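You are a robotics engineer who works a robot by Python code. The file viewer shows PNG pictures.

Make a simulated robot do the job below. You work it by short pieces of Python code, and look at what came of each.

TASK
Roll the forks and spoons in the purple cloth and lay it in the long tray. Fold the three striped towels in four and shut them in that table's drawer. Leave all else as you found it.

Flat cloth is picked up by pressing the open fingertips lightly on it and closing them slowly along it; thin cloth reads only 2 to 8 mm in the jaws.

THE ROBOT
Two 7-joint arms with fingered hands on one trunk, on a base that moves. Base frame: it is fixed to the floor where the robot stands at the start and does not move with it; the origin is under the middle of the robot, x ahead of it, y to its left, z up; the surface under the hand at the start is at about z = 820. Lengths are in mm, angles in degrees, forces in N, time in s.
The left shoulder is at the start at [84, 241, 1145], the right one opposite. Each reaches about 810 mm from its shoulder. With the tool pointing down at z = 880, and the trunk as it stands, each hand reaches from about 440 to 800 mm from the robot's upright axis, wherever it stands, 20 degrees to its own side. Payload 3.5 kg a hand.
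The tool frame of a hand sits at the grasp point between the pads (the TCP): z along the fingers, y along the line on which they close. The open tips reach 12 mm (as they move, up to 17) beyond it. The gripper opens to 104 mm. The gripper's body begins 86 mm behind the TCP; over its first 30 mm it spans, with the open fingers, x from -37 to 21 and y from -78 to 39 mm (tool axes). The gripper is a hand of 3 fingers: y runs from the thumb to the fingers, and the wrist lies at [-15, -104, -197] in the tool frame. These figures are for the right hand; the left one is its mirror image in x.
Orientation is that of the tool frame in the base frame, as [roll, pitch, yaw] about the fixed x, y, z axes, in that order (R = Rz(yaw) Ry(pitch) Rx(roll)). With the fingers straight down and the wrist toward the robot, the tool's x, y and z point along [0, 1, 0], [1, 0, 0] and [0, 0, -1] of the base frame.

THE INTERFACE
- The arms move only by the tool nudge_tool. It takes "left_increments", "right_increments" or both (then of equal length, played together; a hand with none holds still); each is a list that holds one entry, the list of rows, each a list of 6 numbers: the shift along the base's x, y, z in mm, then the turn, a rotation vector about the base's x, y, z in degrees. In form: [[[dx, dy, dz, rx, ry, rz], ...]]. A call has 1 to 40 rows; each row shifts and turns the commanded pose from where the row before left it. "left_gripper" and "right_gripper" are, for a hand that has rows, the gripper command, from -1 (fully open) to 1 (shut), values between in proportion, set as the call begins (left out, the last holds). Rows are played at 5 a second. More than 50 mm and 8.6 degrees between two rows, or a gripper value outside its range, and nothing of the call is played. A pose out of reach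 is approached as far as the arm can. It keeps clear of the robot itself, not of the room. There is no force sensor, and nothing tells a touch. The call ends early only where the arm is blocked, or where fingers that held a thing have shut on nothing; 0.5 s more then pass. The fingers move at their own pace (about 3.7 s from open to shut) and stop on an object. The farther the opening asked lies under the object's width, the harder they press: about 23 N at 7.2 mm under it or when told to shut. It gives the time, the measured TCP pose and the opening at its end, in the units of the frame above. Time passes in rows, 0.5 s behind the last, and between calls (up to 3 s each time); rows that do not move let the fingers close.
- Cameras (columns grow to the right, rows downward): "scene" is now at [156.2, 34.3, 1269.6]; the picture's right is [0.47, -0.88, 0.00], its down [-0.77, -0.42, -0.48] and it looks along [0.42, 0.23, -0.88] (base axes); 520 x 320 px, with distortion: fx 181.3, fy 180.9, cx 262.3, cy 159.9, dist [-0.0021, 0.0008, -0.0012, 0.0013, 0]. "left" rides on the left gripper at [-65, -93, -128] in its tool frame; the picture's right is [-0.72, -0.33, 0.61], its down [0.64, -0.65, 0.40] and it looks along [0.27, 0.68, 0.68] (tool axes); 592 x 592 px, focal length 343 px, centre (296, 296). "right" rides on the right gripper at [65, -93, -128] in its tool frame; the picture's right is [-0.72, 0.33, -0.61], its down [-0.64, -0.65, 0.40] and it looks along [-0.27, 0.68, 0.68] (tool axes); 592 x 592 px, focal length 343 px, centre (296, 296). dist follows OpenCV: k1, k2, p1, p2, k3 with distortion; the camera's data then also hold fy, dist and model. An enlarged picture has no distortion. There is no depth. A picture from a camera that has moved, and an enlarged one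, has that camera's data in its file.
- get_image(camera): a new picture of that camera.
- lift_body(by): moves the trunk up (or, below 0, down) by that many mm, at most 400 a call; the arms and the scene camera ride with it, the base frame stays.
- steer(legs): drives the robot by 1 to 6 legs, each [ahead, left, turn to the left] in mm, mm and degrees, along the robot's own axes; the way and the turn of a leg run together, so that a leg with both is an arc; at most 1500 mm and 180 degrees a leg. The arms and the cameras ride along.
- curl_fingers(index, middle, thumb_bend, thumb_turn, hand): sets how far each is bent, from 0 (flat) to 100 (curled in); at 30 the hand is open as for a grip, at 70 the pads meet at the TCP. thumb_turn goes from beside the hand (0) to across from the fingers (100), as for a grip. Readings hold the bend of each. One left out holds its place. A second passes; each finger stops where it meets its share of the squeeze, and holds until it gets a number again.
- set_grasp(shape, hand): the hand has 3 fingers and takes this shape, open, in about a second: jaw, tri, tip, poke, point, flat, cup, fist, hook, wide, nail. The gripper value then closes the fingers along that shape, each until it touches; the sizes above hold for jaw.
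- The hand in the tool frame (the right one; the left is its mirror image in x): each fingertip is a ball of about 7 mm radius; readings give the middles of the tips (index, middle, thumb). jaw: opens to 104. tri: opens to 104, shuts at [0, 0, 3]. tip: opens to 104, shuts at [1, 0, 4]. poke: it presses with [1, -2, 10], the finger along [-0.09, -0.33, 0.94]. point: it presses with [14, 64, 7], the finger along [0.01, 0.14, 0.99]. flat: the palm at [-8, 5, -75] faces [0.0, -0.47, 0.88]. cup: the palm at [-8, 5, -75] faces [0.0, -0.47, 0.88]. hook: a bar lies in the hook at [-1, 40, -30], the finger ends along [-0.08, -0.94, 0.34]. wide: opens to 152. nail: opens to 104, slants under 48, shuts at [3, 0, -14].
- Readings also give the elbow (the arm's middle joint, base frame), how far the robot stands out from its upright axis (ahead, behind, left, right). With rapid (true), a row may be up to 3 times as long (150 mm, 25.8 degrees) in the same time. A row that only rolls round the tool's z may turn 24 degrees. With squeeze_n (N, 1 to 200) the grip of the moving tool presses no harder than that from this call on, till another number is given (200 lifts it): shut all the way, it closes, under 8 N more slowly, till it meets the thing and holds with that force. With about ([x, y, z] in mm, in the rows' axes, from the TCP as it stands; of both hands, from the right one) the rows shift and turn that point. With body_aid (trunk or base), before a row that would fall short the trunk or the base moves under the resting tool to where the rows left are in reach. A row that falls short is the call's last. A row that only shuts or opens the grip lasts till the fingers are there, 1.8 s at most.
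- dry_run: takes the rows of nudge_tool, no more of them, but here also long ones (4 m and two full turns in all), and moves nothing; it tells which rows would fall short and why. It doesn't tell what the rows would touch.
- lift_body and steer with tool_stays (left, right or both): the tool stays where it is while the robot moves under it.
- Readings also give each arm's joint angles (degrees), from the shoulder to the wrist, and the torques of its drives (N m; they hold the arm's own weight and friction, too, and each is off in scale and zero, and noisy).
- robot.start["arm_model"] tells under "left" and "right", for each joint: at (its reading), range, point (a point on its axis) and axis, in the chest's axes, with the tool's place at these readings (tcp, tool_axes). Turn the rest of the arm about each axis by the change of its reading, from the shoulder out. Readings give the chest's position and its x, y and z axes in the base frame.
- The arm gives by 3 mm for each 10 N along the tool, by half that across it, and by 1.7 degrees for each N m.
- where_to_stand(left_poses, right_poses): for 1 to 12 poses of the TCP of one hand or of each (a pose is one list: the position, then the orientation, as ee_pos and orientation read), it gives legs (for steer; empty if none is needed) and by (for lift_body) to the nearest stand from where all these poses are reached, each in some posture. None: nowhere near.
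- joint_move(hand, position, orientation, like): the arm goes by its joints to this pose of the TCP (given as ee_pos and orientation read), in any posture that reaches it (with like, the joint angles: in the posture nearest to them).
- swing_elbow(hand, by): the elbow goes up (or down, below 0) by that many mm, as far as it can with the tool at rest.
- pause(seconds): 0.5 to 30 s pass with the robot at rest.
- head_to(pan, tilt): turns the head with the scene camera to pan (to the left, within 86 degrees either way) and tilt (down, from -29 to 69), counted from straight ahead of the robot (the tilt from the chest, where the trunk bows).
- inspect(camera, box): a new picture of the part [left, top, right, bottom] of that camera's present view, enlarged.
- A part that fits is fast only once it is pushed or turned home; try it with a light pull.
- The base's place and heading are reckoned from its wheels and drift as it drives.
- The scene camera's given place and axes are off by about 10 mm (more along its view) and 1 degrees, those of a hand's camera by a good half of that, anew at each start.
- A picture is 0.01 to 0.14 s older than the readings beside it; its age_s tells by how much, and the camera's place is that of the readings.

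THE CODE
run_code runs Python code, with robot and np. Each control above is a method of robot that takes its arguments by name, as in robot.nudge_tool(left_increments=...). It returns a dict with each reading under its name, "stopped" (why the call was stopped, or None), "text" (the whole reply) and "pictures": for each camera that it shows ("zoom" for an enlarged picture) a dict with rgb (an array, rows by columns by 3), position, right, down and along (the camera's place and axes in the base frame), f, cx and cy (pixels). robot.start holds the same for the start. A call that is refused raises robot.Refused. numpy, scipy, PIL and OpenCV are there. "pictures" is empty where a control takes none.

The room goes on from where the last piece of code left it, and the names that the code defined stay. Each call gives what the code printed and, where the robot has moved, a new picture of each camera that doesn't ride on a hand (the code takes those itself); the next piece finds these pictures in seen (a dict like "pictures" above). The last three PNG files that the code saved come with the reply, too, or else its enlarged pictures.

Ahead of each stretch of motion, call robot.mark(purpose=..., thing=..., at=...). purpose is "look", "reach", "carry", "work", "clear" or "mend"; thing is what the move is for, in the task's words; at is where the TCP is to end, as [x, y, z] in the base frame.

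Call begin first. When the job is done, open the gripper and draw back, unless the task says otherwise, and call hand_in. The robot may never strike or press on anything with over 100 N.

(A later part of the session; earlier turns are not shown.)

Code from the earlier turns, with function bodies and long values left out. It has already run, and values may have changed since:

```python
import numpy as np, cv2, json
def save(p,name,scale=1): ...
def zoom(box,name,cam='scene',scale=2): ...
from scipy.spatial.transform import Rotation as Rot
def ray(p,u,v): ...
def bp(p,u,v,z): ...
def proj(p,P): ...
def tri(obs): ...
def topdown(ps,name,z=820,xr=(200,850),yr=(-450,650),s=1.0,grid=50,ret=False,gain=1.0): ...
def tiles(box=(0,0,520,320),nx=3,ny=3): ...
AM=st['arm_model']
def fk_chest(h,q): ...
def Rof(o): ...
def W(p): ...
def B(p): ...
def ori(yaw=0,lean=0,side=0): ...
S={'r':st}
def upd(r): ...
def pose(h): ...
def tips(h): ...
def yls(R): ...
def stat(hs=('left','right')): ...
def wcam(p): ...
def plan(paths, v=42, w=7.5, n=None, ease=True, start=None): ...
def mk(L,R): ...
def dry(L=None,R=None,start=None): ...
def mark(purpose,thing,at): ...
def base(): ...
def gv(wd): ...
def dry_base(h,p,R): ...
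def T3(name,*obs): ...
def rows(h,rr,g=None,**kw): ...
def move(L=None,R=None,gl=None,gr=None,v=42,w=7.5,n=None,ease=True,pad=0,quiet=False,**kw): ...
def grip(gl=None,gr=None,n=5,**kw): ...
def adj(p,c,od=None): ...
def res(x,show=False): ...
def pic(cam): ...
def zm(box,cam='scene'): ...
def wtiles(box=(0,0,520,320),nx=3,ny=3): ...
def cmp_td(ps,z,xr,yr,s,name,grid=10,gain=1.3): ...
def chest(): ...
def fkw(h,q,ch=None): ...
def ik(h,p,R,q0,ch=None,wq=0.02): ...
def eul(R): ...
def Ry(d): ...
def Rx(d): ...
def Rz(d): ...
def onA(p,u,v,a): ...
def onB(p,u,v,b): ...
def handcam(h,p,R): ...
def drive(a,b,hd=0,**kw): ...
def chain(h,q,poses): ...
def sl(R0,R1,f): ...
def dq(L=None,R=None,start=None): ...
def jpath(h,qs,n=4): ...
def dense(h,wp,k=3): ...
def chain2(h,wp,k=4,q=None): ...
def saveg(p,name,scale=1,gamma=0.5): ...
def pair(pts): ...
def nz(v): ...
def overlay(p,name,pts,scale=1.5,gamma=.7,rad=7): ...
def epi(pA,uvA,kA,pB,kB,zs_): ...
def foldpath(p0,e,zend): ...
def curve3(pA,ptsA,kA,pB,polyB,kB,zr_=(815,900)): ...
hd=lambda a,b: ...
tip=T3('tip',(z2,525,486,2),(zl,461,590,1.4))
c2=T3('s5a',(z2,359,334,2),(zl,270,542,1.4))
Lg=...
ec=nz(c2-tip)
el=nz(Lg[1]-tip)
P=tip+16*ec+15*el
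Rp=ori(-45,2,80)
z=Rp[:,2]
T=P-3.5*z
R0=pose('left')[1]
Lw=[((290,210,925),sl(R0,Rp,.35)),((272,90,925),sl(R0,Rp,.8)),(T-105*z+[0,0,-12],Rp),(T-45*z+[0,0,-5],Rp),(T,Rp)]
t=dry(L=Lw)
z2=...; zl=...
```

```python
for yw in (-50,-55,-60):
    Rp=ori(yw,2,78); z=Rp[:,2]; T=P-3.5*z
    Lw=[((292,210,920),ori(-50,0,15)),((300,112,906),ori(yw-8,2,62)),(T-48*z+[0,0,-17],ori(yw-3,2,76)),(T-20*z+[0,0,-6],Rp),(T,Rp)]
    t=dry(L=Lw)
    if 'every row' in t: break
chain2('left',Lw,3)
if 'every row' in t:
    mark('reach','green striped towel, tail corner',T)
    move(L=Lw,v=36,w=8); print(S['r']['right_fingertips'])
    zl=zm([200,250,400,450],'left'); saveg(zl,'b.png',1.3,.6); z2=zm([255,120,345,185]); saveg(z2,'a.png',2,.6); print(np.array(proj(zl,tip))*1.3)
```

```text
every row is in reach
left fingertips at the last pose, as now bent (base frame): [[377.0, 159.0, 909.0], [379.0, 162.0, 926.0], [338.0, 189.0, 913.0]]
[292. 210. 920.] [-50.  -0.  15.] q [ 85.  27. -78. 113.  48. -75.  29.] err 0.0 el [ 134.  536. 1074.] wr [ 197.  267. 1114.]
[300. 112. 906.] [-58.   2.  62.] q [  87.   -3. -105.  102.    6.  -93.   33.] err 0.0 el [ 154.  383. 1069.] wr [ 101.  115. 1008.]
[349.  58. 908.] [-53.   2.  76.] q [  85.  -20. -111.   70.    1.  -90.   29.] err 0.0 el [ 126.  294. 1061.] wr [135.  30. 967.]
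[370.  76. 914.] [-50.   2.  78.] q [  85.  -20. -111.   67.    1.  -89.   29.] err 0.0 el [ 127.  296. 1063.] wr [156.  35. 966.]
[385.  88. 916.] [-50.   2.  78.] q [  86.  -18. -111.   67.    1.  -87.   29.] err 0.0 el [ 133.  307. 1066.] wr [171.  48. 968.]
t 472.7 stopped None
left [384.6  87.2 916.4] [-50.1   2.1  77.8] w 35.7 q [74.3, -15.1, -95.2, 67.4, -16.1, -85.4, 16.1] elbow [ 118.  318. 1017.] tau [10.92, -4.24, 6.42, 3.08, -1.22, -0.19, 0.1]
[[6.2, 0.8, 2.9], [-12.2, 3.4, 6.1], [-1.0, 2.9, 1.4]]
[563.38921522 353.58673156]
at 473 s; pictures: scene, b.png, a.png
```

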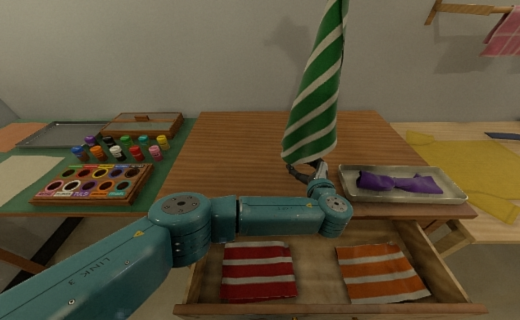

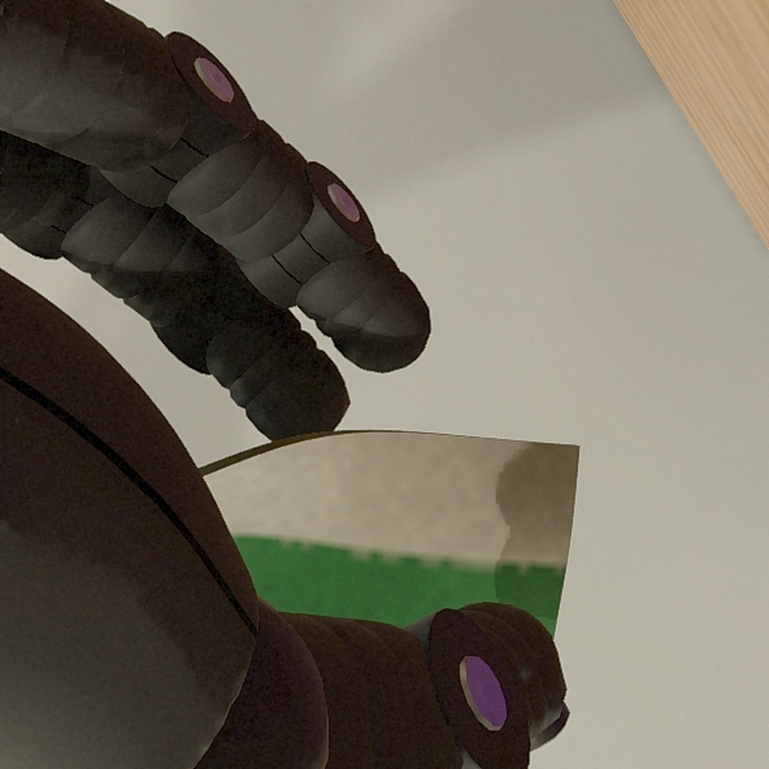

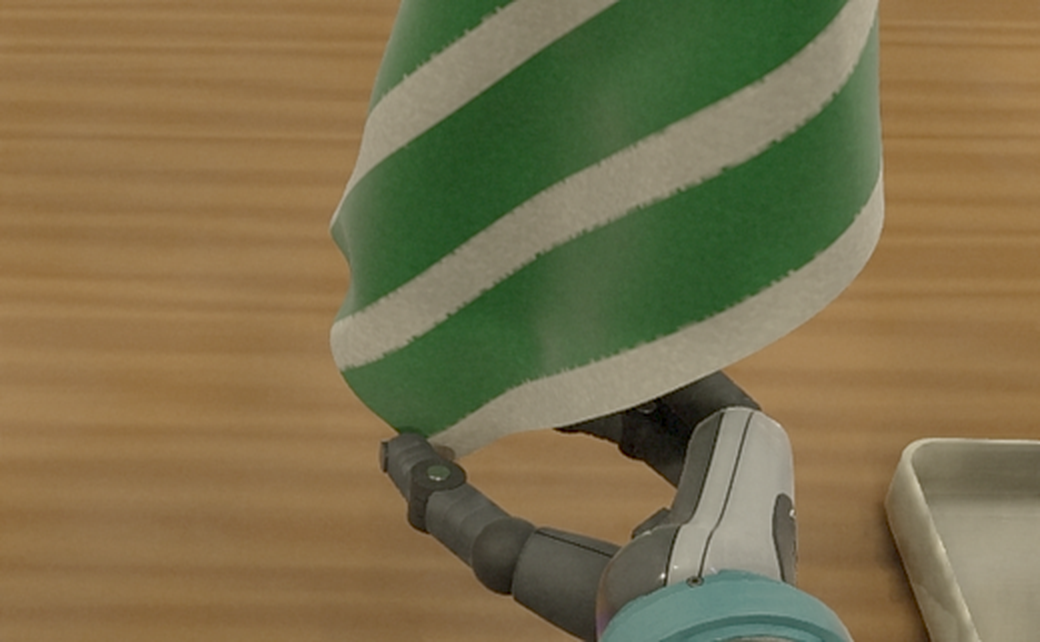

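```python
stat()
```

```text
t 472.7 stopped None
left [384.6  87.2 916.4] [-50.1   2.1  77.8] w 35.7 q [74.3, -15.1, -95.2, 67.4, -16.1, -85.4, 16.1] elbow [ 118.  318. 1017.] tau [10.92, -4.24, 6.42, 3.08, -1.22, -0.19, 0.1]
right [ 397.1   62.6 1360. ] [-28.   22.   -4.1] w 0.0 q [143.1, 0.6, -88.1, 44.5, 60.5, -102.0, 57.1] elbow [  90.  -32. 1350.] tau [11.5, 3.57, 3.31, -1.36, -0.76, 0.29, 0.06]
at 473 s; pictures: none, as the robot has not moved
```

```python
mark('reach','green striped towel, tail corner',pose('left')[0])
r=grip(gl=1,n=2,squeeze_n=23)
stat(); print(S['r']['left_fingertips'],S['r']['right_fingertips'])
pl=pic('left'); saveg(pl,'l.png',1.5,.7); ps=pic('scene'); saveg(ps,'s.png',2,.8)
```

```text
t 475.9 stopped None
left [384.9  88.3 915.9] [-50.2   2.1  77.8] w 0.0 q [74.3, -14.8, -95.2, 67.7, -16.1, -85.4, 16.2] elbow [ 119.  320. 1017.] tau [11.46, -4.96, 6.87, 2.54, -1.11, -0.27, 0.0]
right [ 397.5   62.7 1359.7] [-28.   22.   -4.1] w 0.0 q [143.1, 0.6, -88.1, 44.5, 60.5, -102.0, 57.1] elbow [  90.  -32. 1350.] tau [12.26, 3.1, 3.36, -1.45, -0.74, 0.25, 0.05]
[[-4.8, 4.6, 4.8], [11.6, -1.7, 3.3], [-1.0, -4.1, 3.3]] [[6.2, 0.8, 2.9], [-12.2, 3.4, 6.1], [-1.0, 2.9, 1.4]]
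at 477 s; pictures: scene, l.png, s.png
```

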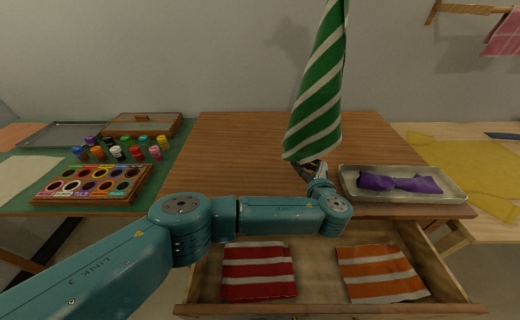

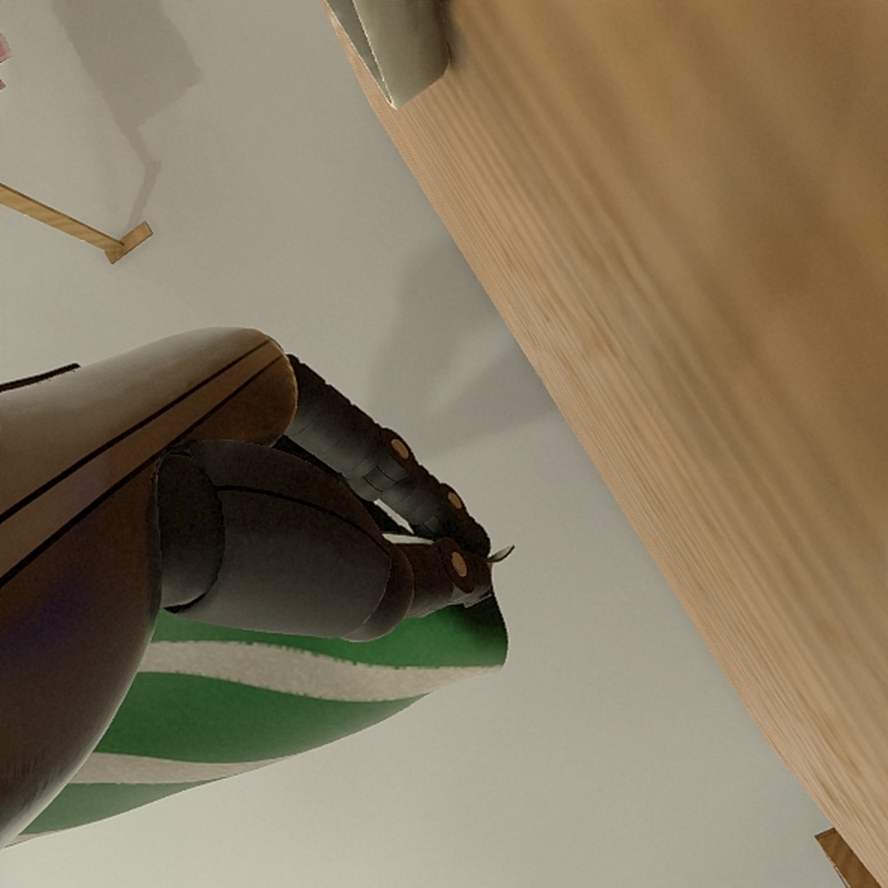

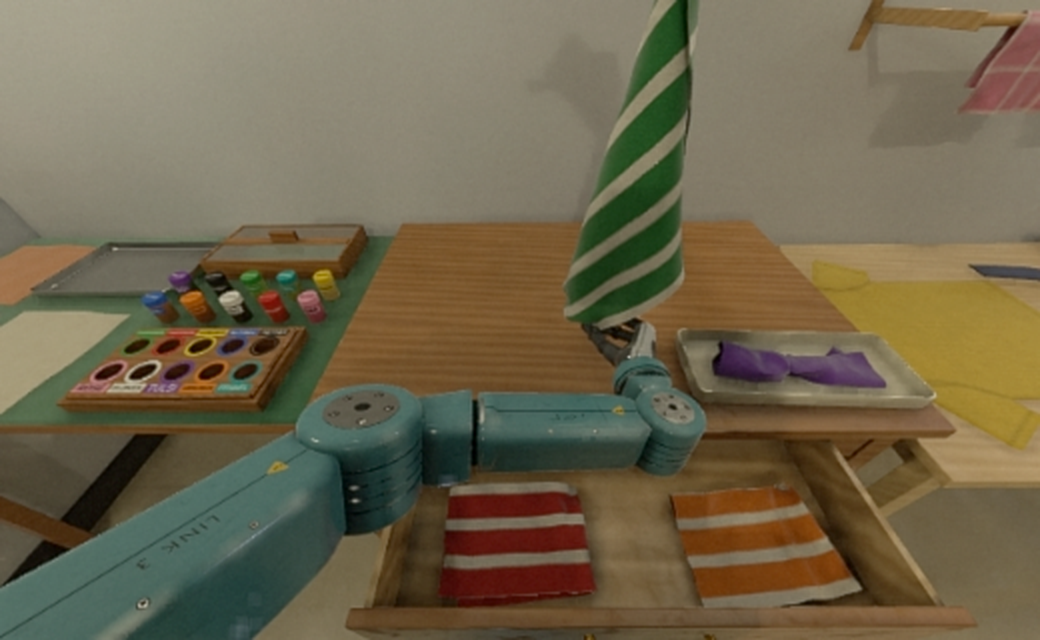

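```python
z1=zm([230,300,370,440],'left'); saveg(z1,'z1.png',1.5,.5)
z2=zm([270,130,340,200]); saveg(z2,'z2.png',1.5,.6)
pr=pic('right'); saveg(pr,'r.png',1.5,.6)
print(z1['rgb'].shape,z2['rgb'].shape)
```

```text
(592, 592, 3) (321, 520, 3)
at 477 s; pictures: z1.png, z2.png, r.png
```

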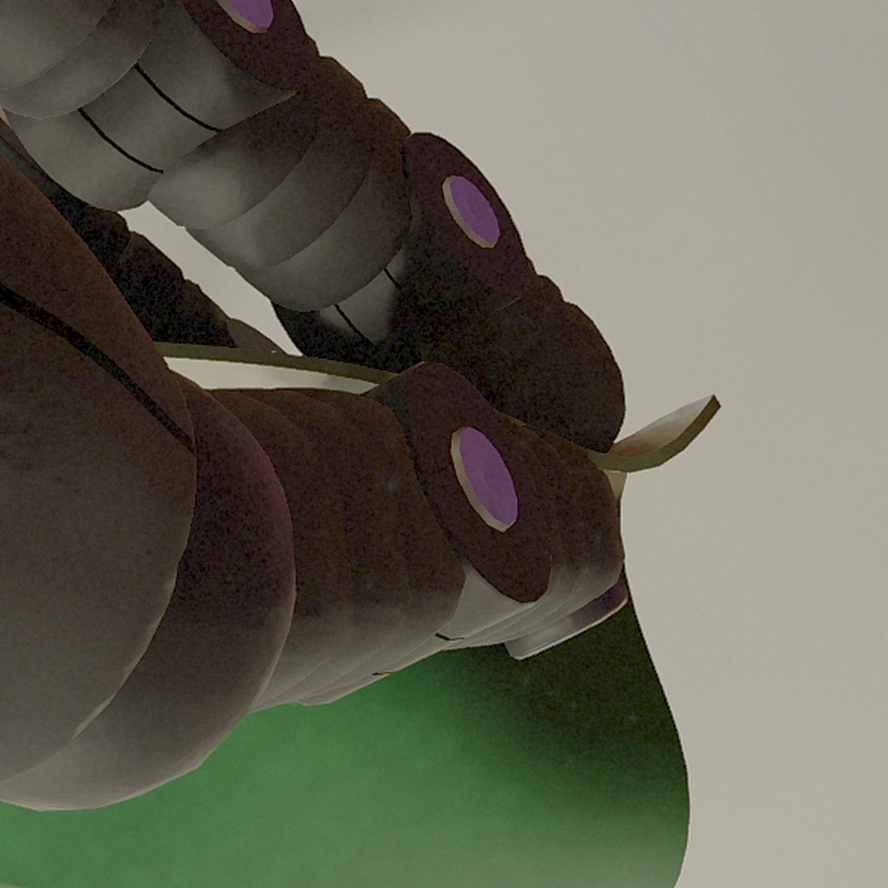

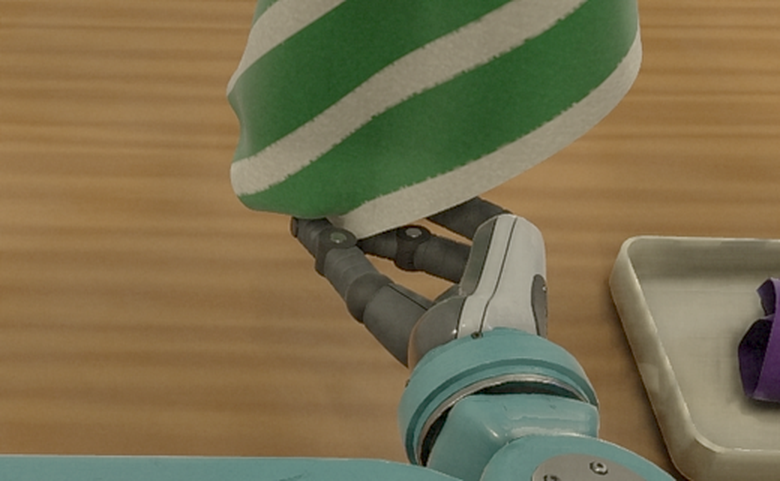

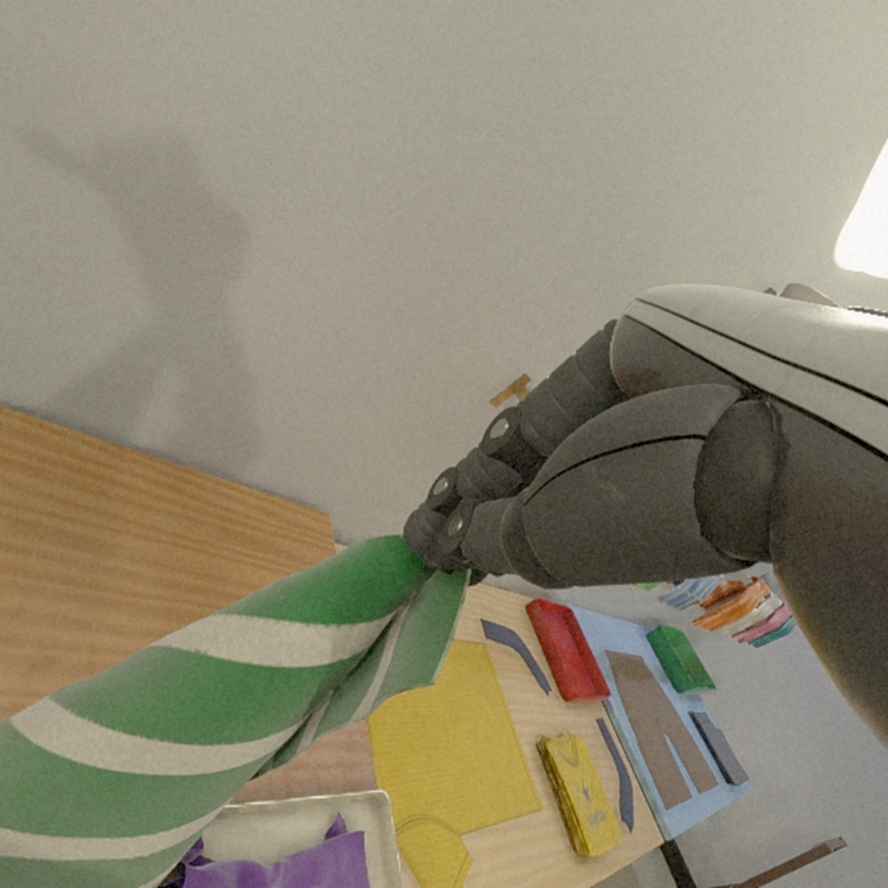

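```python
print(AM['left']['range']); print(AM['right']['range'])
def fr(z,y):
    z=nz(z); y=np.array(y,float); y=nz(y-z*(y@z)); return np.c_[np.cross(y,z),y,z]
q0=np.array(S['r']['left_joint angles'])
# candidate hanging poses: x_tool pointing down-ish
for P in [(380,200,1285),(360,220,1285)]:
  for az in (-20,0,25,50):
    for el in (0,-20,-35):
        z=np.array([np.cos(np.radians(el))*np.cos(np.radians(az)),np.cos(np.radians(el))*np.sin(np.radians(az)),np.sin(np.radians(el))])
        y=np.array([-np.sin(np.radians(az)),np.cos(np.radians(az)),0])
        R=fr(z,y); best=None
        for qs in ([100,0,-40,60,0,-40,0],[110,10,0,60,60,0,0],[110,10,-30,60,-90,0,0],[110,10,-30,60,100,-40,0]):
            q,e=ik('left',np.array(P,float),R,qs)
            if best is None or e<best[1]-0.05: best=(q,e)
        print(P,az,el,np.round(yls(R)),np.round(best[0]),round(best[1],1))
```

```text
[[-66.0, 170.0], [-23.0, 147.0], [-147.0, 147.0], [2.0, 144.0], [-164.0, 164.0], [-115.0, 115.0], [-172.0, 172.0]]
[[-66.0, 170.0], [-23.0, 147.0], [-147.0, 147.0], [2.0, 144.0], [-164.0, 164.0], [-115.0, 115.0], [-172.0, 172.0]]
(380, 200, 1285) -20 0 [ 70.  -0. -90.] [ 69. -23. -32. 103. -49. -92. 114.] 0.0
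(380, 200, 1285) -20 -20 [ 70.  -0. -70.] [  84.  -23.  -28.   93.  -37. -111.  103.] 0.0
(380, 200, 1285) -20 -35 [ 70.  -0. -55.] [ 145.    4. -100.   81. -108.   96.  -23.] 0.0
(380, 200, 1285) 0 0 [ 90.  -0. -90.] [  81.  -23.  -42.   83.  -57. -108.  129.] 0.0
(380, 200, 1285) 0 -20 [ 90.  -0. -70.] [ 145.   -8. -108.   73. -112.  107.   -1.] 0.0
(380, 200, 1285) 0 -35 [ 90.  -0. -55.] [ 142.  -11. -101.   59. -108.  110.  -19.] 0.0
(380, 200, 1285) 25 0 [115.  -0. -90.] [  88.  -23.  -50.   65.  -62. -115.  138.] 36.8
(380, 200, 1285) 25 -20 [115.   0. -70.] [  90.  -23.  -42.   68.  -54. -115.  126.] 66.6
(380, 200, 1285) 25 -35 [115.  -0. -55.] [ 143.  -23. -115.   39.   82. -115.  165.] 29.5
(380, 200, 1285) 50 0 [140.  -0. -90.] [  86.  -23.  -50.   57.  -76. -115.  136.] 88.9
(380, 200, 1285) 50 -20 [140.  -0. -70.] [  88.  -23.  -44.   61.  -68. -115.  128.] 118.3
(380, 200, 1285) 50 -35 [140.  -0. -55.] [ 145.  -23. -126.   38.   97. -115.  172.] 87.0
(360, 220, 1285) -20 0 [ 70.  -0. -90.] [ 66. -23. -31. 110. -50. -93. 108.] 0.0
(360, 220, 1285) -20 -20 [ 70.  -0. -70.] [  81.  -23.  -27.  101.  -40. -113.   97.] 0.0
(360, 220, 1285) -20 -35 [ 70.  -0. -55.] [ 147.    9. -100.   89. -107.   97.  -20.] 0.0
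(360, 220, 1285) 0 0 [ 90.  -0. -90.] [  76.  -23.  -40.   92.  -63. -108.  122.] 0.0
(360, 220, 1285) 0 -20 [ 90.  -0. -70.] [ 149.   -4. -109.   83. -108.  108.    3.] 0.0
(360, 220, 1285) 0 -35 [ 90.  -0. -55.] [ 146.   -5. -103.   70. -104.  111.  -14.] 0.0
(360, 220, 1285) 25 0 [115.  -0. -90.] [  83.  -23.  -46.   73.  -71. -115.  131.] 30.9
(360, 220, 1285) 25 -20 [115.   0. -70.] [  84.  -23.  -40.   77.  -65. -115.  118.] 64.0
(360, 220, 1285) 25 -35 [115.  -0. -55.] [  86.  -23.  -35.   77.  -59. -115.  111.] 91.5
(360, 220, 1285) 50 0 [140.  -0. -90.] [  82.  -23.  -46.   62.  -85. -115.  130.] 78.9
(360, 220, 1285) 50 -20 [140.  -0. -70.] [  83.  -23.  -41.   68.  -79. -115.  121.] 111.0
(360, 220, 1285) 50 -35 [140.  -0. -55.] [  85.  -23.  -36.   70.  -73. -115.  116.] 137.5
at 477 s; pictures: none, as the robot has not moved
```

```python
def azel(az,el,roll=0):
    z=np.array([np.cos(np.radians(el))*np.cos(np.radians(az)),np.cos(np.radians(el))*np.sin(np.radians(az)),np.sin(np.radians(el))])
    y=np.array([-np.sin(np.radians(az)),np.cos(np.radians(az)),0])
    R=fr(z,y); return Rot.from_rotvec(z*np.radians(roll)).as_matrix()@R
qh=[76,-15,-40,92,-50,-90,110]
for roll in (0,-30,-60,-90):
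  for az,el in ((-40,0),(-20,0),(-20,-20),(0,-20),(0,-40)):
    R=azel(az,el,roll)
    q,e=ik('left',np.array((370,260,1285.)),R,qh)
    print(roll,az,el,'x',np.round(R[:,0],2),'y',np.round(R[:,1],2),np.round(q),round(e,1))
print()
for side in (0,-20,-40):
    for P,ln in (((365,390,1150),-35),((238,390,1088),-35),((470,390,963),-45),((295,390,847),-44)):
        R=ori(-178,ln,side); 
        q,e=ik('left',np.array(P,float),R,[80,0,-30,70,-60,-90,140])
        print(side,P,'x',np.round(R[:,0],2),'z',np.round(R[:,2],2),np.round(q),round(e,1))
```

```text
0 -40 0 x [ 0.  0. -1.] y [0.64 0.77 0.  ] [ 66.  -8. -19. 121. -14. -89. 102.] 0.0
0 -20 0 x [ 0.  0. -1.] y [0.34 0.94 0.  ] [ 68. -14. -30. 114. -42. -96. 109.] 0.0
0 -20 -20 x [-0.32  0.12 -0.94] y [ 0.34  0.94 -0.  ] [  81.  -19.  -23.  105.  -37. -112.   94.] 0.0
0 0 -20 x [-0.34  0.   -0.94] y [0. 1. 0.] [  84.  -23.  -29.   90.  -55. -115.  104.] 6.8
0 0 -40 x [-0.64  0.   -0.77] y [0. 1. 0.] [  88.  -23.  -22.   84.  -50. -115.   92.] 46.1
-30 -40 0 x [-0.32 -0.38 -0.87] y [ 0.56  0.66 -0.5 ] [  74.  -23.   -7.  115.  -17. -107.  110.] 0.0
-30 -20 0 x [-0.17 -0.47 -0.87] y [ 0.3   0.81 -0.5 ] [  75.  -23.  -20.  108.  -38. -109.  125.] 0.0
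-30 -20 -20 x [-0.45 -0.37 -0.81] y [ 0.14  0.87 -0.47] [  83.  -23.  -16.   99.  -36. -115.  116.] 30.0
-30 0 -20 x [-0.3  -0.5  -0.81] y [-0.17  0.87 -0.47] [  83.  -23.  -23.   90.  -47. -115.  129.] 47.3
-30 0 -40 x [-0.56 -0.5  -0.66] y [-0.32  0.87 -0.38] [  93.  -23.  -16.   74.  -42. -115.  122.] 89.1
-60 -40 0 x [-0.56 -0.66 -0.5 ] y [ 0.32  0.38 -0.87] [  79.  -23.    1.  109.   -6. -115.  134.] 18.3
-60 -20 0 x [-0.3  -0.81 -0.5 ] y [ 0.17  0.47 -0.87] [  79.  -23.  -12.  106.  -23. -115.  149.] 17.4
-60 -20 -20 x [-0.46 -0.76 -0.47] y [-0.11  0.57 -0.81] [  85.  -23.   -9.   94.  -24. -115.  144.] 64.5
-60 0 -20 x [-0.17 -0.87 -0.47] y [-0.3   0.5  -0.81] [  86.  -23.  -16.   87.  -32. -115.  160.] 73.7
-60 0 -40 x [-0.32 -0.87 -0.38] y [-0.56  0.5  -0.66] [ 141.  -22. -147.    5.  140. -115.  172.] 10.8
-90 -40 0 x [-0.64 -0.77 -0.  ] y [ 0.  0. -1.] [  85.   -5.   -2.   99.   34. -115.  172.] 28.4
-90 -20 0 x [-0.34 -0.94 -0.  ] y [ 0.  0. -1.] [  80.  -23.   -3.  106.   -6. -115.  172.] 33.0
-90 -20 -20 x [-0.34 -0.94  0.  ] y [-0.32  0.12 -0.94] [  90.  -23.    0.   88.   -8. -115.  172.] 80.3
-90 0 -20 x [-0. -1. -0.] y [-0.34  0.   -0.94] [  87.  -23.   -4.   91.  -19. -115.  172.] 91.1
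-90 0 -40 x [-0. -1. -0.] y [-0.64  0.   -0.77] [ 154.  -23.  147.   35. -133. -103.  172.] 42.6

0 (365, 390, 1150) x [ 0.03 -1.    0.  ] z [ 0.57  0.02 -0.82] [ 150.  -23.  147.   61. -143.  -93.  167.] 1.0
0 (238, 390, 1088) x [ 0.03 -1.    0.  ] z [ 0.57  0.02 -0.82] [  31.  -23.  -17.  139.  -52. -115.  156.] 157.5
0 (470, 390, 963) x [ 0.03 -1.   -0.  ] z [ 0.71  0.02 -0.71] [  81.  -18.   27.   53.  -34. -109.  172.] 0.0
0 (295, 390, 847) x [ 0.03 -1.    0.  ] z [ 0.69  0.02 -0.72] [  31.  -23.    6.  112.  -29. -115.  165.] 21.1
-20 (365, 390, 1150) x [ 0.23 -0.93 -0.28] z [ 0.53  0.36 -0.77] [ 130.  -23.  112.   33. -127. -115.  172.] 40.9
-20 (238, 390, 1088) x [ 0.23 -0.93 -0.28] z [ 0.53  0.36 -0.77] [  35.  -23.  -21.  129.  -72. -115.  155.] 139.2
-20 (470, 390, 963) x [ 0.27 -0.93 -0.24] z [ 0.65  0.37 -0.66] [  79.  -23.   27.   55.  -49. -105.  172.] 36.7
-20 (295, 390, 847) x [ 0.27 -0.93 -0.25] z [ 0.64  0.36 -0.68] [  32.  -23.   -1.  106.  -42. -115.  172.] 26.1
-40 (365, 390, 1150) x [ 0.4  -0.75 -0.53] z [ 0.42  0.66 -0.63] [ 126.  -23.  104.   27. -131. -115.  172.] 79.8
-40 (238, 390, 1088) x [ 0.4  -0.75 -0.53] z [ 0.42  0.66 -0.63] [  38.  -23.  -22.  119.  -87. -115.  157.] 122.2
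-40 (470, 390, 963) x [ 0.48 -0.75 -0.45] z [ 0.52  0.66 -0.54] [  73.  -23.   16.   61.  -54. -107.  172.] 81.4
-40 (295, 390, 847) x [ 0.47 -0.75 -0.46] z [ 0.51  0.66 -0.55] [  32.  -23.   -4.  102.  -55. -115.  172.] 64.1
at 477 s; pictures: none, as the robot has not moved
```

```python
rg=np.array(AM['left']['range']); rng=np.random.default_rng(0)
def allik(h,P,R,n=25):
    out=[]
    for i in range(n):
        q,e=ik(h,np.array(P,float),R,rng.uniform(rg[:,0],rg[:,1]))
        out.append((e,q))
    out.sort(key=lambda t:t[0]); return out
for side in (0,-25):
    for P,ln in (((365,390,1150),-35),((238,390,1088),-35),((470,390,963),-45),((295,390,847),-44)):
        R=ori(-178,ln,side); o=allik('left',P,R)
        print(side,P)
        for e,q in o[:6]:
            print('   ',round(e,1),np.round(q),np.round(fkw('left',q)[2][3]))
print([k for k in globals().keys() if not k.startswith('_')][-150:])
```

```text
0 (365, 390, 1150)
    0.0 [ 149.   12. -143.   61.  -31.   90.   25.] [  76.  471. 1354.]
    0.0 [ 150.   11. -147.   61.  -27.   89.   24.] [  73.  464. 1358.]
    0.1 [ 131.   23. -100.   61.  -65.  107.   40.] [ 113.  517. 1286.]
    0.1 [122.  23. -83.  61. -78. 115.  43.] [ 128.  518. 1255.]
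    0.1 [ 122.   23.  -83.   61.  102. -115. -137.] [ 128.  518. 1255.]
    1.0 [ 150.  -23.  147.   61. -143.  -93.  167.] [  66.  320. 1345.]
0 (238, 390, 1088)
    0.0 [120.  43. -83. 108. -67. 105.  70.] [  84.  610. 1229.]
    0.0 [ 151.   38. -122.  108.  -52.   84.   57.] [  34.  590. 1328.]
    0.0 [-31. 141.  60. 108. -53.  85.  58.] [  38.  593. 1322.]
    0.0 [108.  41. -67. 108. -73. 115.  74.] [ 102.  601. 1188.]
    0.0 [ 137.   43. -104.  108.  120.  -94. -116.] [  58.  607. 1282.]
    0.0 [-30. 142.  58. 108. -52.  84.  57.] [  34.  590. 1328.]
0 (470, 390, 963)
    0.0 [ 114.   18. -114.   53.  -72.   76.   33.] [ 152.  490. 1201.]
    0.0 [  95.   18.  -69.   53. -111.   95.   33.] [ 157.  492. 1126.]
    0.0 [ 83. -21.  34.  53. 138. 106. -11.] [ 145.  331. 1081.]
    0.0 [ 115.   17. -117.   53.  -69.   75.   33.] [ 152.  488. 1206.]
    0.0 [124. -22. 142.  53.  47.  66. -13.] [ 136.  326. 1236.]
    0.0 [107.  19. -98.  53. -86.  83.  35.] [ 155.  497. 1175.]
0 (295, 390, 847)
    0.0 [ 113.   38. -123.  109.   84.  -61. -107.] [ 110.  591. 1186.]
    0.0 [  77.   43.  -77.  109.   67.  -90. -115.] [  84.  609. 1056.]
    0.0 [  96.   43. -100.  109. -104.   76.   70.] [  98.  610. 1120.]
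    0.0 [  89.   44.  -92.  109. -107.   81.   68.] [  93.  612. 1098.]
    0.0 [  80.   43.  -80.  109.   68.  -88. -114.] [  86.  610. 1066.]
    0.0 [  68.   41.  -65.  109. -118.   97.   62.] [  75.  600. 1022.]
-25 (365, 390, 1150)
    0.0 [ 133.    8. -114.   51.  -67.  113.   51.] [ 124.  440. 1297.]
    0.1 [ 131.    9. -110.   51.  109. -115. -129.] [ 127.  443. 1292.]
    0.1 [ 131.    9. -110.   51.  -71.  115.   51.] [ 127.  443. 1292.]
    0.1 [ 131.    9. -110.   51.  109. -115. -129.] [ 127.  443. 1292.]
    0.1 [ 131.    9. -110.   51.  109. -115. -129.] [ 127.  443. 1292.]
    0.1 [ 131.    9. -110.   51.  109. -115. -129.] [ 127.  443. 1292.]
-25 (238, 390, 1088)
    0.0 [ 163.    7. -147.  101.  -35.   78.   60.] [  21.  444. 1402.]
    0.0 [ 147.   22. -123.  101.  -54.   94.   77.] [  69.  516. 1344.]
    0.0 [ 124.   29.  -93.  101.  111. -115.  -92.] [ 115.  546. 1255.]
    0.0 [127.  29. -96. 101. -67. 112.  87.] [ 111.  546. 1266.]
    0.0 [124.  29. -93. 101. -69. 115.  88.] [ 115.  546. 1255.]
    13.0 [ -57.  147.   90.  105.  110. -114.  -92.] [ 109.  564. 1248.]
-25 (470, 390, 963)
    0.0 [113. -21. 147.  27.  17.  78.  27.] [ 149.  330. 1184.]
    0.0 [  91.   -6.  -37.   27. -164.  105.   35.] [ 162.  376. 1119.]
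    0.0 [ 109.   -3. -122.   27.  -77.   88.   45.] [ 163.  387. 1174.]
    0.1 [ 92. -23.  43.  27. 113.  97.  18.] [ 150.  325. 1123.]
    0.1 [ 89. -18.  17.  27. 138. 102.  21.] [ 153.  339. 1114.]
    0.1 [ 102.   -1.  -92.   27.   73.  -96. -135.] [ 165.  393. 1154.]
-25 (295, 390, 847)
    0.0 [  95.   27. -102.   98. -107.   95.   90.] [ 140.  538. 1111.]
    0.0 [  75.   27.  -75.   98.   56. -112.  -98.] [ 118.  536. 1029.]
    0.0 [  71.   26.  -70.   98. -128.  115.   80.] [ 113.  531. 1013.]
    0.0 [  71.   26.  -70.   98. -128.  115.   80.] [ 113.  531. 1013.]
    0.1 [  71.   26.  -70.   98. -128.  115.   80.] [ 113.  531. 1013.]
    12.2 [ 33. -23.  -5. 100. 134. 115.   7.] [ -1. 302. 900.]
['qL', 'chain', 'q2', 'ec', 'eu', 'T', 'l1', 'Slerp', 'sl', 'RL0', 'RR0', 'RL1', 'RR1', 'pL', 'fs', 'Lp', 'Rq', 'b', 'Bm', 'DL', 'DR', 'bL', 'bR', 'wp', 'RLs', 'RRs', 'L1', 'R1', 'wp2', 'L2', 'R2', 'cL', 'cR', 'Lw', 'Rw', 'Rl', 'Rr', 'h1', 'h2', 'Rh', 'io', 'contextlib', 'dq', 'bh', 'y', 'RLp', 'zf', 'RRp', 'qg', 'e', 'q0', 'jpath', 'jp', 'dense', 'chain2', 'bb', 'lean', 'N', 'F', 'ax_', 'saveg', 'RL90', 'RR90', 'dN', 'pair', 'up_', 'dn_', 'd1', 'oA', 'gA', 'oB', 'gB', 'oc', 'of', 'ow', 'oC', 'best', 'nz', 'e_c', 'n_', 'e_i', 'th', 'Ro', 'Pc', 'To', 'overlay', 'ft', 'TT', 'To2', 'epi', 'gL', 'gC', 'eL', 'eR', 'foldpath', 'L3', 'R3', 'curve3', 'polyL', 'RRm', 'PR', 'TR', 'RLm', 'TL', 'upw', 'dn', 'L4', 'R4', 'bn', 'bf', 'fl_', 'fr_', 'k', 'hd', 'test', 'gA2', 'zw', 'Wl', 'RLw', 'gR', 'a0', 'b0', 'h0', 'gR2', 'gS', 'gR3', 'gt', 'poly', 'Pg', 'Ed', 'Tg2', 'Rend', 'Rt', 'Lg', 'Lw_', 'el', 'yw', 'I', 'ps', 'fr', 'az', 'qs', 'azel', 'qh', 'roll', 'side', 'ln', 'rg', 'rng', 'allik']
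at 477 s; pictures: none, as the robot has not moved
```

```python
def cand(Pe,Re):
    return [((390,130,960),ori(-62,2,55)),((385,210,1050),ori(-85,0,25)),((375,270,1160),ori(-115,-12,5)),(Pe,Re)]
for Pe in [(350,270,1280),(360,300,1280)]:
  for Re in [(-135,-25,0),(-150,-35,0),(-165,-40,0),(-178,-45,0),(-150,-45,-10)]:
    t=dq(L=cand(Pe,ori(*Re))); print(Pe,Re,t[:230])
chain2('left',cand((350,270,1280),ori(-150,-35,0)),k=6)
```

```text
(350, 270, 1280) (-135, -25, 0) left hand would fall short: row 13, 14, 15, 16 (row 13: the arm is stretched; short by 6.0 mm and 2.0 degrees; no clear posture reaches the last pose from here; it does with the base 100.0 mm ahead and 0.0 to the left and the trun
(350, 270, 1280) (-150, -35, 0) left hand would fall short: row 12, 13, 14, 15, 16, 17 (row 12: the arm is stretched; short by 3.0 mm and 1.0 degrees; the last pose is in reach with the trunk moved by 150.0 mm; with body_aid the robot looks for a place from whic
(350, 270, 1280) (-165, -40, 0) left hand would fall short: row 13, 14, 15, 16 (row 13: the arm is stretched; short by 20.0 mm and 7.0 degrees; the last pose is in reach with the trunk moved by 50.0 mm; with body_aid the robot looks for a place from which the ro
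(350, 270, 1280) (-178, -45, 0) left hand would fall short: row 12, 13, 14 (row 12: the arm is stretched; short by 7.0 mm and 2.0 degrees; the last pose is in reach with the trunk moved by 100.0 mm; with body_aid the robot looks for a place from which the rows a
(350, 270, 1280) (-150, -45, -10) left hand would fall short: row 13, 14, 15, 16, 17, 18 (row 13: the arm is stretched; short by 15.0 mm and 5.0 degrees; the last pose is in reach with the trunk moved by 150.0 mm; with body_aid the robot looks for a place from whi
(360, 300, 1280) (-135, -25, 0) left hand would fall short: row 13, 14, 15, 16 (row 13: the arm is stretched; short by 6.0 mm and 2.0 degrees; no clear posture reaches the last pose from here; it does with the base 100.0 mm ahead and 0.0 to the left and the trun
(360, 300, 1280) (-150, -35, 0) left hand would fall short: row 13, 14, 15, 16, 17 (row 13: the arm is stretched; short by 23.0 mm and 7.0 degrees; the last pose is in reach with the trunk moved by 150.0 mm; with body_aid the robot looks for a place from which t
(360, 300, 1280) (-165, -40, 0) left hand would fall short: row 13, 14, 15, 17 (row 13: the arm is stretched; short by 21.0 mm and 7.0 degrees; the last pose is in reach with the trunk moved by 50.0 mm; with body_aid the robot looks for a place from which the ro
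(360, 300, 1280) (-178, -45, 0) left hand would fall short: row 12, 13, 15 (row 12: the arm is stretched; short by 6.0 mm and 2.0 degrees; another posture of the arm reaches the last pose; with body_aid the robot looks for a place from which the rows are in reac
(360, 300, 1280) (-150, -45, -10) left hand would fall short: row 13, 14, 15, 16, 17, 18 (row 13: the arm is stretched; short by 17.0 mm and 5.0 degrees; the last pose is in reach with the trunk moved by 150.0 mm; with body_aid the robot looks for a place from whi
[390. 130. 960.] [-62.   2.  55.] q [ 80.   6. -79.  94.  10. -76.   6.] err 0.0 el [ 149.  426. 1043.] wr [ 204.  154. 1082.]
[ 385.  210. 1050.] [-85.  -0.  25.] q [ 90.  20. -56.  85.  74. -75. -36.] err 0.0 el [ 152.  503. 1106.] wr [ 306.  308. 1235.]
[ 375.  270. 1160.] [-115.  -12.    5.] q [ 121.   -5.  -56.   11.   90. -112.  -90.] err 5.3 el [ 137.  373. 1263.] wr [ 391.  328. 1374.]
[ 371.  270. 1180.] [-120.  -16.    5.] q [ 124.   -7.  -57.   11.   89. -114.  -95.] err 9.1 el [ 131.  366. 1275.] wr [ 378.  315. 1396.]
[ 367.  270. 1200.] [-126.  -20.    5.] q [ 127.   -7.  -74.   11.  103. -115. -100.] err 12.6 el [ 123.  359. 1286.] wr [ 364.  302. 1418.]
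[ 362.  270. 1220.] [-131.  -24.    4.] q [ 132.   -8.  -95.   11.  121. -115. -106.] err 15.8 el [ 116.  353. 1297.] wr [ 349.  289. 1438.]
[ 358.  270. 1240.] [-137.  -28.    4.] q [ 137.  -10. -118.   12.  141. -115. -113.] err 18.6 el [ 108.  346. 1307.] wr [ 333.  277. 1457.]
[ 354.  270. 1260.] [-144.  -31.    2.] q [ 141.  -13. -144.   12.  164. -115. -121.] err 21.0 el [  99.  340. 1317.] wr [ 317.  265. 1474.]
[ 350.  270. 1280.] [-150.  -35.    0.] q [ 145.  -14. -147.   14.  164. -115. -127.] err 23.0 el [  88.  337. 1329.] wr [ 301.  254. 1490.]
at 477 s; pictures: scene
```

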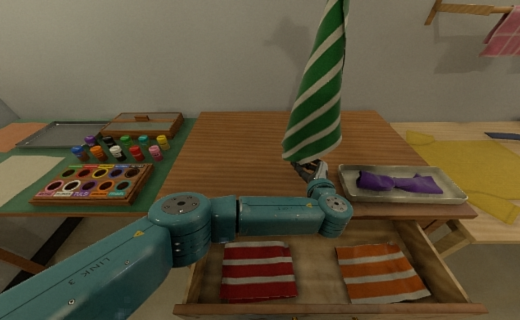

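```python
def cand(Pe,Re):
    return [((385,130,960),ori(-62,2,55)),((360,215,1050),ori(-85,0,28)),((Pe[0]+5,Pe[1]-15,1160),ori(-115,-15,15)),(Pe,Re)]
for Pe in [(320,290,1275),(335,310,1275)]:
  for Re in [(-115,-20,30),(-130,-30,20),(-150,-40,10),(-165,-45,0),(-178,-45,0)]:
    t=dq(L=cand(Pe,ori(*Re))); print(Pe,Re,t[:200])
chain2('left',cand((320,290,1275),ori(-150,-40,10)),k=6)
```

```text
(320, 290, 1275) (-115, -20, 30) every row is in reach
left fingertips at the last pose, as now bent (base frame): [[244.0, 352.0, 1266.0], [259.0, 353.0, 1279.0], [249.0, 358.0, 1273.0]]
(320, 290, 1275) (-130, -30, 20) every row is in reach
left fingertips at the last pose, as now bent (base frame): [[244.0, 354.0, 1266.0], [260.0, 350.0, 1277.0], [250.0, 358.0, 1274.0]]
(320, 290, 1275) (-150, -40, 10) every row is in reach
left fingertips at the last pose, as now bent (base frame): [[244.0, 357.0, 1267.0], [258.0, 347.0, 1276.0], [251.0, 357.0, 1275.0]]
(320, 290, 1275) (-165, -45, 0) every row is in reach
left fingertips at the last pose, as now bent (base frame): [[245.0, 359.0, 1267.0], [257.0, 345.0, 1275.0], [252.0, 357.0, 1275.0]]
(320, 290, 1275) (-178, -45, 0) every row is in reach
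left fingertips at the last pose, as now bent (base frame): [[246.0, 360.0, 1267.0], [255.0, 343.0, 1275.0], [252.0, 356.0, 1275.0]]
(335, 310, 1275) (-115, -20, 30) every row is in reach
left fingertips at the last pose, as now bent (base frame): [[255.0, 375.0, 1266.0], [270.0, 375.0, 1279.0], [259.0, 381.0, 1273.0]]
(335, 310, 1275) (-130, -30, 20) every row is in reach
left fingertips at the last pose, as now bent (base frame): [[254.0, 377.0, 1266.0], [270.0, 373.0, 1277.0], [260.0, 381.0, 1274.0]]
(335, 310, 1275) (-150, -40, 10) every row is in reach
left fingertips at the last pose, as now bent (base frame): [[254.0, 380.0, 1267.0], [268.0, 370.0, 1276.0], [261.0, 380.0, 1275.0]]
(335, 310, 1275) (-165, -45, 0) every row is in reach
left fingertips at the last pose, as now bent (base frame): [[255.0, 382.0, 1267.0], [267.0, 368.0, 1275.0], [262.0, 380.0, 1275.0]]
(335, 310, 1275) (-178, -45, 0) every row is in reach
left fingertips at the last pose, as now bent (base frame): [[256.0, 382.0, 1267.0], [265.0, 366.0, 1275.0], [262.0, 379.0, 1275.0]]
[385. 130. 960.] [-62.   2.  55.] q [ 79.   6. -79.  95.  10. -77.   6.] err 0.0 el [ 148.  427. 1041.] wr [ 199.  154. 1082.]
[ 360.  215. 1050.] [-85.  -0.  28.] q [ 88.  24. -57.  96.  72. -75. -30.] err 0.0 el [ 144.  524. 1100.] wr [ 272.  312. 1231.]
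[ 325.  275. 1160.] [-115.  -15.   15.] q [ 108.   16.  -53.   68.   97. -107.  -64.] err 0.0 el [ 153.  487. 1202.] wr [ 313.  336. 1375.]
[ 320.  290. 1275.] [-150.  -40.   10.] q [ 138.    8.  -82.   48.  111. -115. -108.] err 0.0 el [ 101.  437. 1331.] wr [ 270.  284. 1493.]
at 477 s; pictures: scene
```

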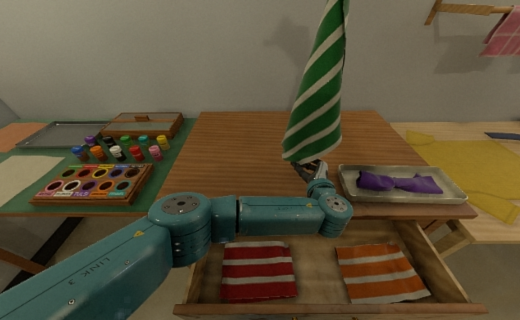

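```python
Lw=[((385,130,960),ori(-62,2,55)),((365,215,1050),ori(-85,0,28)),((340,280,1160),ori(-115,-15,15)),((335,300,1278),ori(-160,-43,3))]
Rw=[((400,50,1305),ori(-24,22,2)),((402,45,1215),ori(-15,20,15)),((395,60,1110),ori(-6,14,32)),((385,85,1010),ori(0,6,48))]
t=dry(L=Lw,R=Rw)
if 'fall short' not in t:
    mark('carry','green striped towel, hang it by its corner',Lw[-1][0])
    move(L=Lw,R=Rw,v=30,w=6.5)
    print(S['r']['left_fingertips'],S['r']['right_fingertips'])
    ps=pic('scene'); saveg(ps,'s.png',2,.8)
```

```text
every row is in reach
left fingertips at the last pose, as now bent (base frame): [[257.0, 372.0, 1270.0], [270.0, 359.0, 1278.0], [264.0, 370.0, 1278.0]]
right fingertips at the last pose, as now bent (base frame): [[356.0, 174.0, 1013.0], [362.0, 165.0, 997.0], [359.0, 168.0, 1008.0]]
t 482.1 stopped None
left [ 335.5  300.  1277.9] [-160.   -43.1    2.7] w 0.0 q [141.7, 3.5, -93.5, 39.8, 114.7, -115.2, -121.7] elbow [  92.  414. 1342.] tau [11.88, 1.69, 4.66, -1.31, -0.22, -0.14, 0.0]
right [ 384.8   84.9 1010.1] [ 0.1  6.2 48.1] w 0.0 q [90.4, 52.1, -81.6, 105.1, 65.3, -31.6, 78.2] elbow [  78. -278. 1111.] tau [11.31, 1.62, 7.45, 1.34, -0.24, 0.71, 0.06]
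[[-7.5, 3.8, 4.5], [11.6, -1.7, 3.3], [-0.4, -1.3, 2.6]] [[6.2, 0.8, 2.9], [-12.2, 3.4, 6.1], [-3.5, 2.7, 1.6]]
at 482 s; pictures: scene, s.png
```

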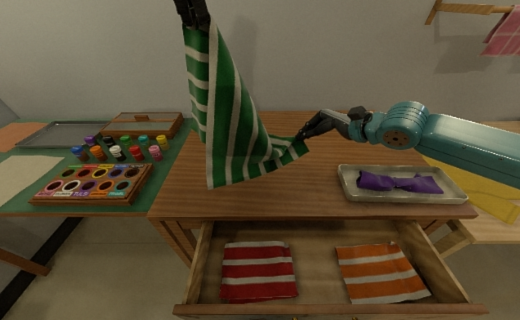

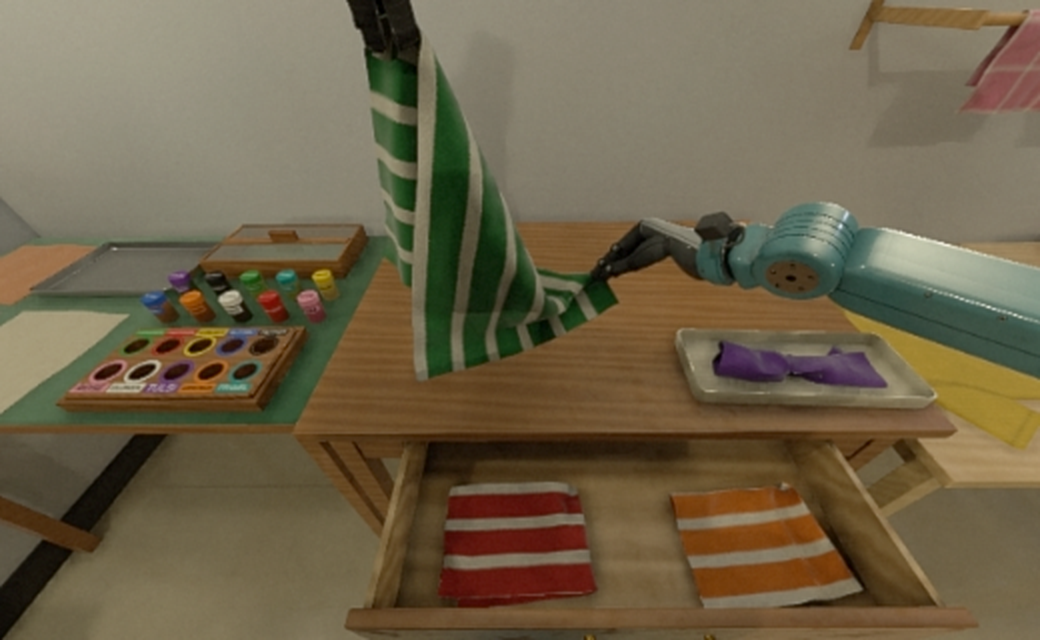

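```python
pl=pic('left'); saveg(pl,'l.png',1.5,.6)
z1=zm([230,300,370,440],'left'); saveg(z1,'z1.png',1.5,.5)
z2=zm([160,0,240,60]); saveg(z2,'z2.png',1.5,.5)
```

```text
at 486 s; pictures: l.png, z1.png, z2.png
```

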